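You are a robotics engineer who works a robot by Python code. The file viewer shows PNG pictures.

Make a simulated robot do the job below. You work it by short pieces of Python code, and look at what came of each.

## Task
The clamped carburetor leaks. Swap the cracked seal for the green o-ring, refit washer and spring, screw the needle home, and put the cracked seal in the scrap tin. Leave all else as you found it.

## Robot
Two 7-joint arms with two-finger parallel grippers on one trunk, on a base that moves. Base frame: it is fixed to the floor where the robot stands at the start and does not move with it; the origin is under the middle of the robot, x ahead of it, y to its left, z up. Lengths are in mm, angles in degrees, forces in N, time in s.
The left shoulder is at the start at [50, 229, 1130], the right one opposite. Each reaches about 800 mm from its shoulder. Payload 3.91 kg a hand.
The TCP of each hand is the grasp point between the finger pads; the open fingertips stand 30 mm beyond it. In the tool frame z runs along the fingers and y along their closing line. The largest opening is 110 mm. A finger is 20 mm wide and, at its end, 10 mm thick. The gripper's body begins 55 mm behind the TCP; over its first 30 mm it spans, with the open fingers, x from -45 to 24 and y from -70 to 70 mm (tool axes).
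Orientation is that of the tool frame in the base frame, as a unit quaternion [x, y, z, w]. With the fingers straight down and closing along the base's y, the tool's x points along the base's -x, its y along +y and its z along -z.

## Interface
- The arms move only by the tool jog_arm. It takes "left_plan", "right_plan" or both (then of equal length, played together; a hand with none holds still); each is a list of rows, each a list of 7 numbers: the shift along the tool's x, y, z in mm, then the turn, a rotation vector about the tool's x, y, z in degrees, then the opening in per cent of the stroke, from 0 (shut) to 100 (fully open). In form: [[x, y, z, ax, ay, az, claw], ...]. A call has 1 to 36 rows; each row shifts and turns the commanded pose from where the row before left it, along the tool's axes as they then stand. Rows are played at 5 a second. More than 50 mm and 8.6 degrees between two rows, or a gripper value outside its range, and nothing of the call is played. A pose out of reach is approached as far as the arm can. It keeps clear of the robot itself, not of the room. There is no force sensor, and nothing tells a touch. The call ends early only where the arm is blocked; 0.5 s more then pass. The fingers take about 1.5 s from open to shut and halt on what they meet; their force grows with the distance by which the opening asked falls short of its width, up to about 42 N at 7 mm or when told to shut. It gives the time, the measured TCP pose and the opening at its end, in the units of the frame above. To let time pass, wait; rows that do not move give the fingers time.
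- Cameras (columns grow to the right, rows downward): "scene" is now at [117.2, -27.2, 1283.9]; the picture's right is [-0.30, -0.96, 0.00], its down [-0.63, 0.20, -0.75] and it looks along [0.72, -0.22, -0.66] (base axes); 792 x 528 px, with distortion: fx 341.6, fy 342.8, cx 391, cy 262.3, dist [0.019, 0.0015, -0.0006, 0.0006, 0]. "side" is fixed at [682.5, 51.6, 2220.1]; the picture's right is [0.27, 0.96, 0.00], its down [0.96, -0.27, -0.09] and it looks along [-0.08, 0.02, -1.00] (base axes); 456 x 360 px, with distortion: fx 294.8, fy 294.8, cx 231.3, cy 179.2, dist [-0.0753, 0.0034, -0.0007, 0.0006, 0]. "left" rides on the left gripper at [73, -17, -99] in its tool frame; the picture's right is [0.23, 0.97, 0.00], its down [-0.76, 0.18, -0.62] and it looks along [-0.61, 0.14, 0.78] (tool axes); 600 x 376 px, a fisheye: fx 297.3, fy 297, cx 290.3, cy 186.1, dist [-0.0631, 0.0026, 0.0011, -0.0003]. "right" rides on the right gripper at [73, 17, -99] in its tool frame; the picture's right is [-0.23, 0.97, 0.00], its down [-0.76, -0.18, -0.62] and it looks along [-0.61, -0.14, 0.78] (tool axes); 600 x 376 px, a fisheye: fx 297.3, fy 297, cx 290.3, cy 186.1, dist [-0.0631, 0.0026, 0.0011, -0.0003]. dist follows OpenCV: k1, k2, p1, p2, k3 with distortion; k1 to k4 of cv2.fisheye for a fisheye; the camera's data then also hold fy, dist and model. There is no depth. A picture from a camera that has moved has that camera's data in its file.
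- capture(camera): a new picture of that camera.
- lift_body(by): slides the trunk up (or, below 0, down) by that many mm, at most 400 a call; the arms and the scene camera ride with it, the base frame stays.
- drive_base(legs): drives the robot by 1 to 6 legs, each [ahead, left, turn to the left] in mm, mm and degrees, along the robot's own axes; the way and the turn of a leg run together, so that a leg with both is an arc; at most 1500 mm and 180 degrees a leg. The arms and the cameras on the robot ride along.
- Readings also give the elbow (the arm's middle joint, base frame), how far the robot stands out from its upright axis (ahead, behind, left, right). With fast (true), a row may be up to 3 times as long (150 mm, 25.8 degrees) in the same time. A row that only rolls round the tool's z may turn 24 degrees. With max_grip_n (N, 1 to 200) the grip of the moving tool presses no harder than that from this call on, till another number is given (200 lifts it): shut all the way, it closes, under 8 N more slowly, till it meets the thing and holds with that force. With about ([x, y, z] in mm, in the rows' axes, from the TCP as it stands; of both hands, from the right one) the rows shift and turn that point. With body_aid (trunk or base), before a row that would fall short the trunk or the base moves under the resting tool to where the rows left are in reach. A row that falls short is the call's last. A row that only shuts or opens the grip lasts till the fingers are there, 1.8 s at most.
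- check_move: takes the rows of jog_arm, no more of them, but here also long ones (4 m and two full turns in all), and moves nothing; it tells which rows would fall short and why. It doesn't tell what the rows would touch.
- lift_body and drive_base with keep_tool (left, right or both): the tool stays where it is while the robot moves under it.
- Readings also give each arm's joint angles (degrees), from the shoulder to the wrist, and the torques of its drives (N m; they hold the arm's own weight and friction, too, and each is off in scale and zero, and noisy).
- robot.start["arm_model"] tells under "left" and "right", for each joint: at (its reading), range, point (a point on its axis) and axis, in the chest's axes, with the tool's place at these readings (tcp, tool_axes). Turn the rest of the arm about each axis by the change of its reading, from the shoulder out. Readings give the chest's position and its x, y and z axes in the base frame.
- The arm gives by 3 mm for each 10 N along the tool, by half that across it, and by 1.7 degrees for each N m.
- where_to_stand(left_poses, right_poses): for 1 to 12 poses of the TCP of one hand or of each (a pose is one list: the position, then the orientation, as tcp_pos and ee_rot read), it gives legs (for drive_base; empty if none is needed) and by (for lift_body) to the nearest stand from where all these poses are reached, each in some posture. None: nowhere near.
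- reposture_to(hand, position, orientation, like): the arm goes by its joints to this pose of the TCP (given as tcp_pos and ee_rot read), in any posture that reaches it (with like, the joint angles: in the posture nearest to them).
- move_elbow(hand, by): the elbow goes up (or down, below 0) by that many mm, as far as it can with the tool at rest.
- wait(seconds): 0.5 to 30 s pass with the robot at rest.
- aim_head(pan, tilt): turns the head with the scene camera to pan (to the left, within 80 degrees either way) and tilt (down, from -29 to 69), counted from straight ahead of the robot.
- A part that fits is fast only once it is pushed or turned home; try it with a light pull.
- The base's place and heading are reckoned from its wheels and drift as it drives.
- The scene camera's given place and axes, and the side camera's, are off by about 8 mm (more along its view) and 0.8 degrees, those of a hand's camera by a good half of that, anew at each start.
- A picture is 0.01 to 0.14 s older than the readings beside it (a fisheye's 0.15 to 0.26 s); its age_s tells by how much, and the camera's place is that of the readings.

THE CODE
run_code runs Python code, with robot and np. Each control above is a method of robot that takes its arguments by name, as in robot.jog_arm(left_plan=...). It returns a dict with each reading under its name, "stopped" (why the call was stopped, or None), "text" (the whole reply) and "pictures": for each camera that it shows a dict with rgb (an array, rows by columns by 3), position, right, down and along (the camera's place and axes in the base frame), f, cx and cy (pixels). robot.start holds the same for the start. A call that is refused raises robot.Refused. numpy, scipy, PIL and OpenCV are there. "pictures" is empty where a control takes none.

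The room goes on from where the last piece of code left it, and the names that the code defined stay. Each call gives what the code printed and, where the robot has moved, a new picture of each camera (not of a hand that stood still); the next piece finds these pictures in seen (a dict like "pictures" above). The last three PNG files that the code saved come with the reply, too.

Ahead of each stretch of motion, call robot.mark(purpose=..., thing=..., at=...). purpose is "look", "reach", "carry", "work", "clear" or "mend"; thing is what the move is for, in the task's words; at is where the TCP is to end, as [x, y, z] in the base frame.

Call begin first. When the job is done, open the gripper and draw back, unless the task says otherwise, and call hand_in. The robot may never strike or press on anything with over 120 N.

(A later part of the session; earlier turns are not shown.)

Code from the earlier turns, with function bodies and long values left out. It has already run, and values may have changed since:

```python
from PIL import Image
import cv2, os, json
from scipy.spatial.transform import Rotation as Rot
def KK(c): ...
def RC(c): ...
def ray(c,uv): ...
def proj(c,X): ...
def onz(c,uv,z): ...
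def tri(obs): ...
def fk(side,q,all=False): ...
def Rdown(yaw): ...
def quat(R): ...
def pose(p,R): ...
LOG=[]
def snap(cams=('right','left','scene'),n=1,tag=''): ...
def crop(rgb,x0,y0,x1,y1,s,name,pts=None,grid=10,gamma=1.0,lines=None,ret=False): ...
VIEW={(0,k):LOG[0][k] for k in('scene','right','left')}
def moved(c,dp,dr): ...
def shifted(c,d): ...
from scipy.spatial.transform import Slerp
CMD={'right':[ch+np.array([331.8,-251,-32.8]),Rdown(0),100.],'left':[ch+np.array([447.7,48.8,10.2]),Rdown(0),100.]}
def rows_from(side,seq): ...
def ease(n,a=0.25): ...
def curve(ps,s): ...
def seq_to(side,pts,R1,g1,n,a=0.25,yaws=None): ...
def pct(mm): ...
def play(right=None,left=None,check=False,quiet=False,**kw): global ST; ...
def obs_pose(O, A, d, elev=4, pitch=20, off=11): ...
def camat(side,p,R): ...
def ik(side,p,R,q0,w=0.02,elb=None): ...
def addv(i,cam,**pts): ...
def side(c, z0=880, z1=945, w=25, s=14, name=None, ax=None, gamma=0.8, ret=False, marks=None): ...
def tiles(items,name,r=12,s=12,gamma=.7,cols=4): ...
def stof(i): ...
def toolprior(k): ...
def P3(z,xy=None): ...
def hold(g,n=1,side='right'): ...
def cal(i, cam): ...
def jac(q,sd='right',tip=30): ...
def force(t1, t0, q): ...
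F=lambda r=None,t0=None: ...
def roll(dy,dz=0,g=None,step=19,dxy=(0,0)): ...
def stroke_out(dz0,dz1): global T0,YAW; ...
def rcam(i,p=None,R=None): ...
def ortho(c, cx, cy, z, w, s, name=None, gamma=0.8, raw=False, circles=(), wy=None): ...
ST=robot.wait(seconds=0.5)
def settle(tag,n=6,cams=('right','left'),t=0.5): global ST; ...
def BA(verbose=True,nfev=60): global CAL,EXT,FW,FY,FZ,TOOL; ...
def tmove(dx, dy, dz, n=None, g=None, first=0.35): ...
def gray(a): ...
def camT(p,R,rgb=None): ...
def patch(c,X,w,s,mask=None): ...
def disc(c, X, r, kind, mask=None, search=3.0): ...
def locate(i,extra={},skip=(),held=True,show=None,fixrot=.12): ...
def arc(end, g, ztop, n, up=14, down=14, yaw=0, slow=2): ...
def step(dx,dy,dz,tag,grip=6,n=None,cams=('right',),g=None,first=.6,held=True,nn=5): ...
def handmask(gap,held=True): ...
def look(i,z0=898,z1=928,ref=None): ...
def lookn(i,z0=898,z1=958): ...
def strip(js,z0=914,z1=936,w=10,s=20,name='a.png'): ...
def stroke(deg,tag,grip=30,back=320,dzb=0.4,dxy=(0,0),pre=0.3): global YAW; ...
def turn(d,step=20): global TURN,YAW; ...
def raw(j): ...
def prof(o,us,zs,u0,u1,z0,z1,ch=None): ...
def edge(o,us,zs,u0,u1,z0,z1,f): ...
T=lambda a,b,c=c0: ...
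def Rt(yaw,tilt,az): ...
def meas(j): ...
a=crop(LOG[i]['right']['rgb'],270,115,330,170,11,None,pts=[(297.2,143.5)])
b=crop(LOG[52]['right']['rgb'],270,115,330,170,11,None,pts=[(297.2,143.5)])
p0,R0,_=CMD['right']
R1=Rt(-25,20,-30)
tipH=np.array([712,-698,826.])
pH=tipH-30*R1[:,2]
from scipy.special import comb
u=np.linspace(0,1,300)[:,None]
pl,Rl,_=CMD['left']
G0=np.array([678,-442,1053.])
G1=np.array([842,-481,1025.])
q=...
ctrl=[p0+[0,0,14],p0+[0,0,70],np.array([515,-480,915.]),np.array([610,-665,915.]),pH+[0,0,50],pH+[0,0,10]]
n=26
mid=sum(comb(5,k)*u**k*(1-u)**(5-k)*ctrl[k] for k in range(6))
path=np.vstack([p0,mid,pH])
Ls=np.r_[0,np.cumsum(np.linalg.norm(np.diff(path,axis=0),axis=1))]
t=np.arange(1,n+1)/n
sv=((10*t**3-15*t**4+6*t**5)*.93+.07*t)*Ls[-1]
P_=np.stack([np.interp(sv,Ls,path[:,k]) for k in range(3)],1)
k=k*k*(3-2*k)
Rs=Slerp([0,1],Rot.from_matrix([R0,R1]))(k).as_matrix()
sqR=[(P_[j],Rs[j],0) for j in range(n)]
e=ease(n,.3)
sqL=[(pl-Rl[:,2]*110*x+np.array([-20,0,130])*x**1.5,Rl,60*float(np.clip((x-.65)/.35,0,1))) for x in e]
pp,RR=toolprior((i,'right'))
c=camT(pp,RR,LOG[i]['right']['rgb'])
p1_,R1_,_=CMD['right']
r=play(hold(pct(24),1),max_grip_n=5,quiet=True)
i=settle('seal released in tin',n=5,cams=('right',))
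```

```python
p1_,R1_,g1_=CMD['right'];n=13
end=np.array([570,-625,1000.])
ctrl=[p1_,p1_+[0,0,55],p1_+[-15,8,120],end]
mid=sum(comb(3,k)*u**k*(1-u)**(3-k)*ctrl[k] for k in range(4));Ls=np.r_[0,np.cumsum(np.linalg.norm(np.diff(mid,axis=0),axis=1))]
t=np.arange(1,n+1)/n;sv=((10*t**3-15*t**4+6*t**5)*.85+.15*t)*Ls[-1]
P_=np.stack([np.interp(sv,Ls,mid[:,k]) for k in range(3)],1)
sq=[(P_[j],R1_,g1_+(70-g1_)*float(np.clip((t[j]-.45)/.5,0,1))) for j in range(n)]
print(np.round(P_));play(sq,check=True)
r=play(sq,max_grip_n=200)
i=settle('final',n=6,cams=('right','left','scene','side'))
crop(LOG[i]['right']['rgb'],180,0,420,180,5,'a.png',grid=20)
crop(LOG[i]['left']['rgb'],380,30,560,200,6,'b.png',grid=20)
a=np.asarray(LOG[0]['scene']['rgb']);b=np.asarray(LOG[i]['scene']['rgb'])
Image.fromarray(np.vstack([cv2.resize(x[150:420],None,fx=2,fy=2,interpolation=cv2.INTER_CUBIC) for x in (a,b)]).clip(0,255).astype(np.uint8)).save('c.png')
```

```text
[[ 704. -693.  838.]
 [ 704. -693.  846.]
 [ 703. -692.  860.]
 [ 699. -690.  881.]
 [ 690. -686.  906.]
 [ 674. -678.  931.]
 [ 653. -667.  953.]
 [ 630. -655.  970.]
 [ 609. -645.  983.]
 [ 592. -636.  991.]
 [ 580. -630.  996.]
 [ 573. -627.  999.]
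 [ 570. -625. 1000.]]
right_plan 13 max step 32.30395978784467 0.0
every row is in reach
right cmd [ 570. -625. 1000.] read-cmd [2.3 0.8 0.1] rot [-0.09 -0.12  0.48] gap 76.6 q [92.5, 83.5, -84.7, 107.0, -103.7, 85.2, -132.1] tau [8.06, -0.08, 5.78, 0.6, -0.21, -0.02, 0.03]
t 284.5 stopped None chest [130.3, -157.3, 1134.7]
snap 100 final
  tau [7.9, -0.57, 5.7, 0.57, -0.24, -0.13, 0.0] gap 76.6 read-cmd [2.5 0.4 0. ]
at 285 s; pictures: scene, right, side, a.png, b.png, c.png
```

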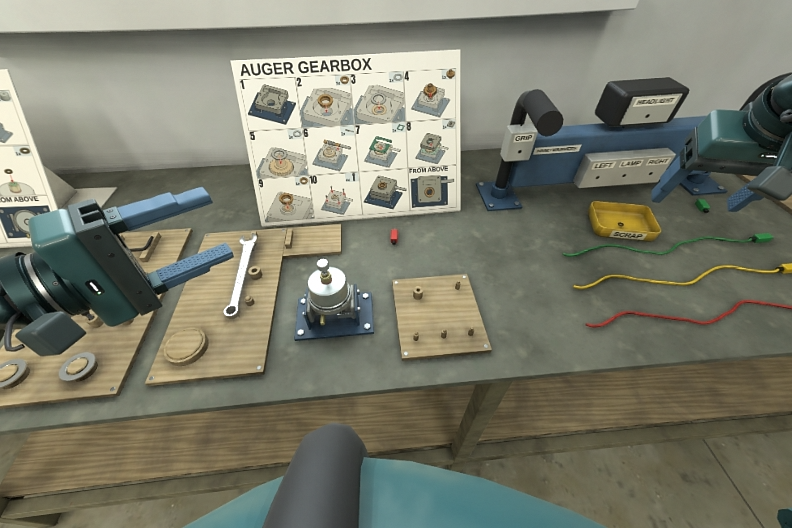

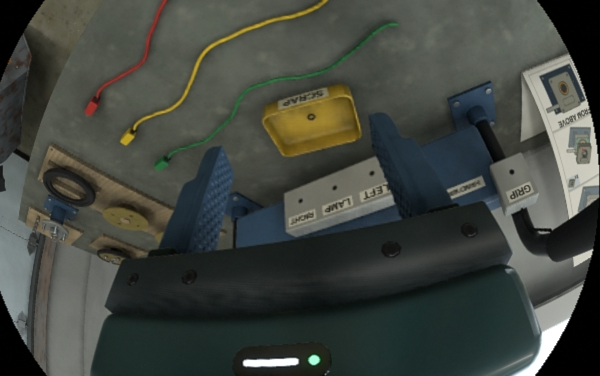

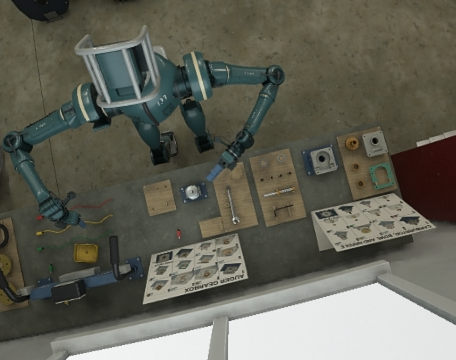

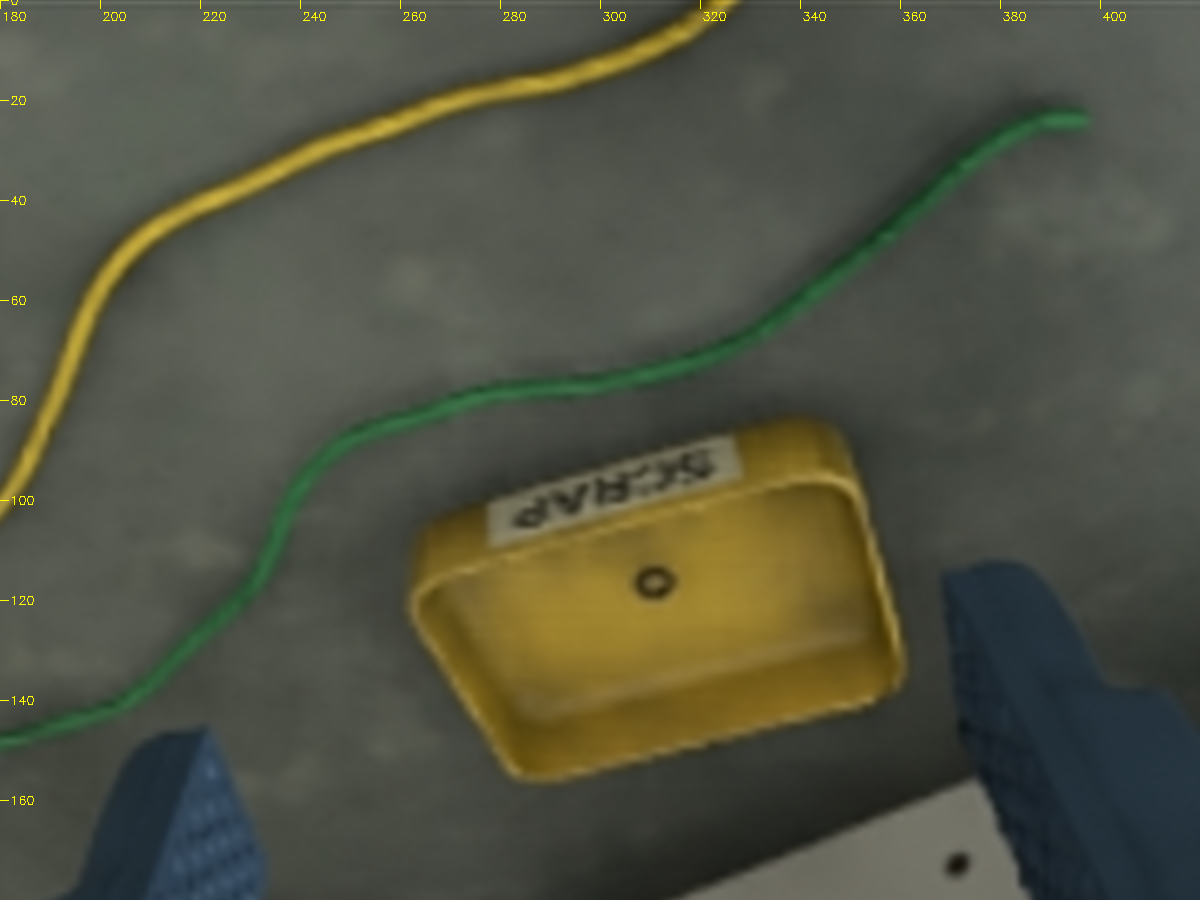

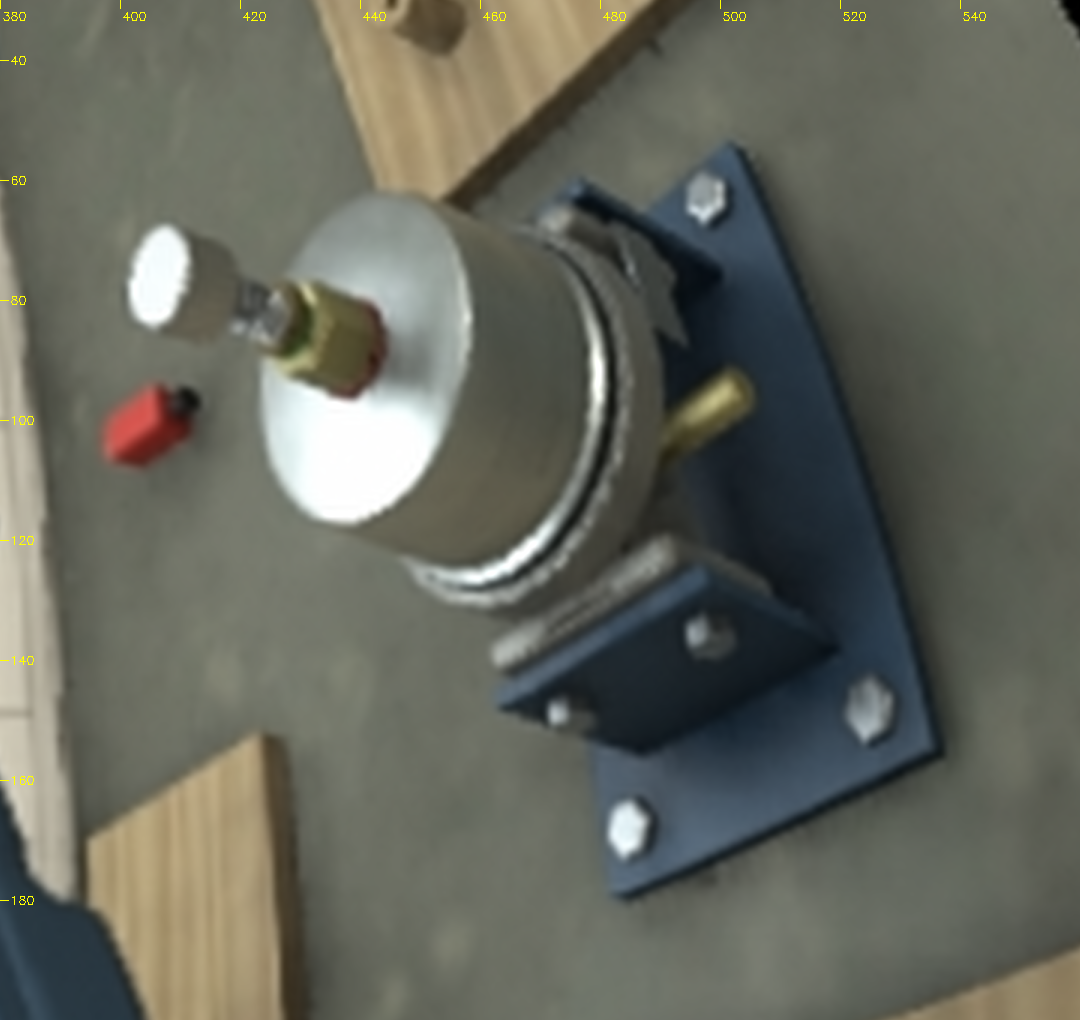

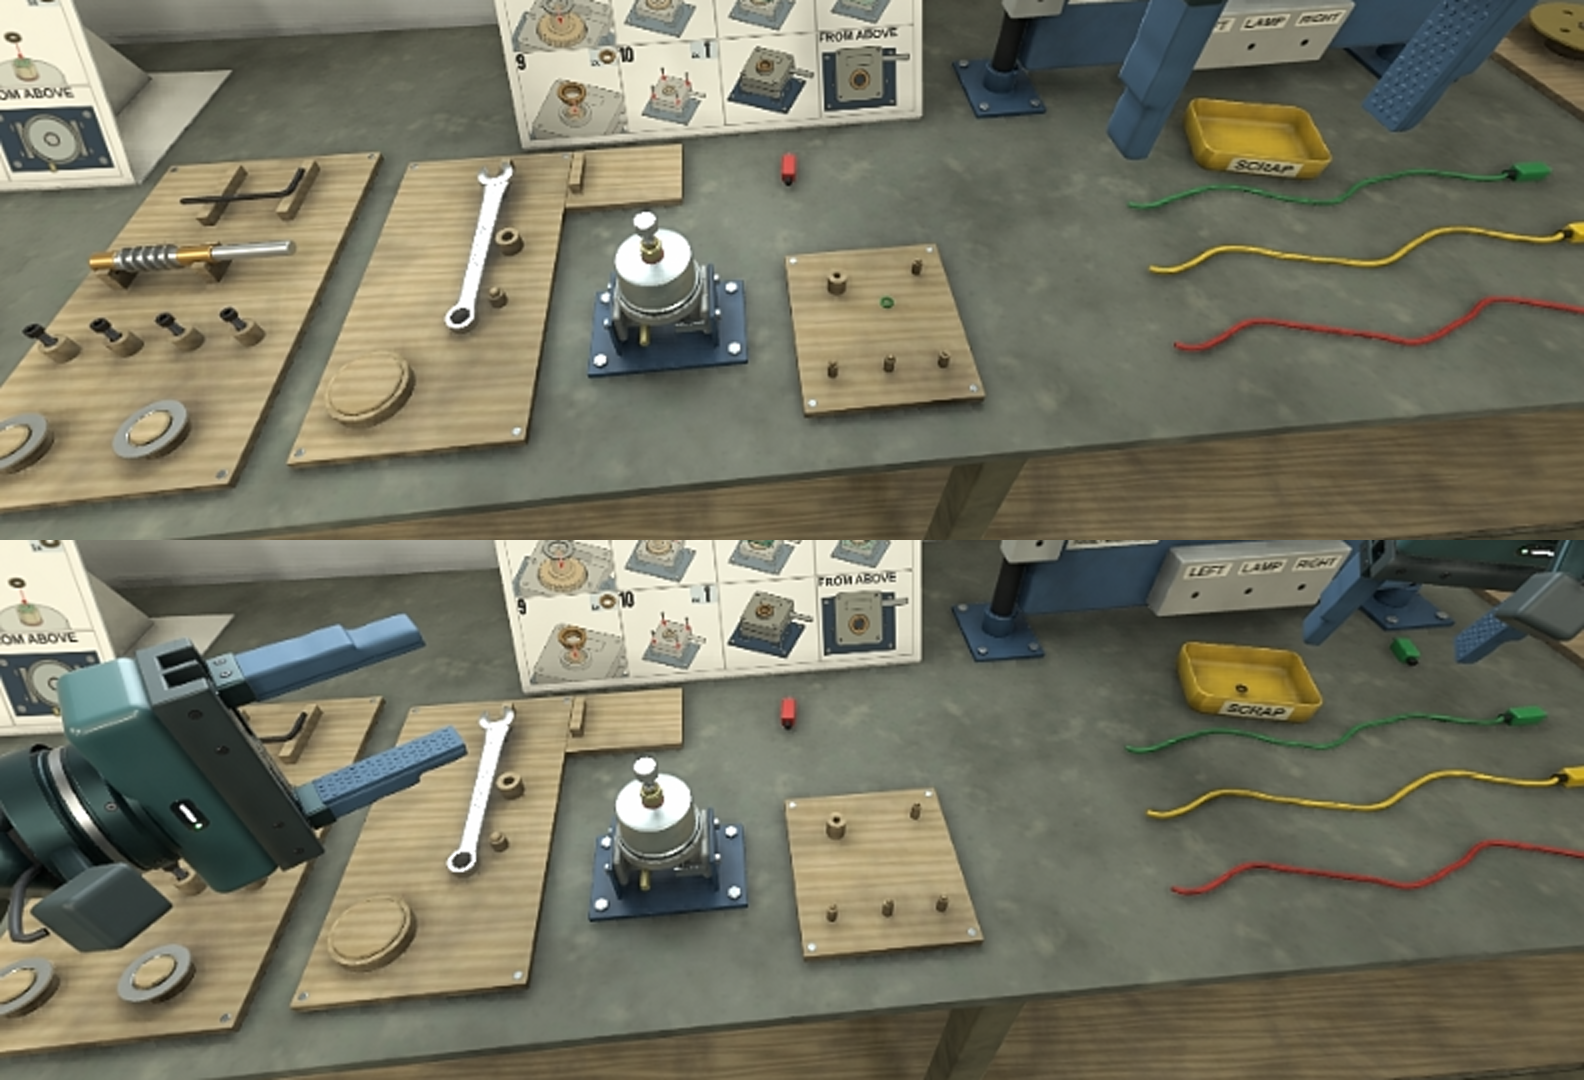

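Request:
hand_in()

```text
Handed in.
```

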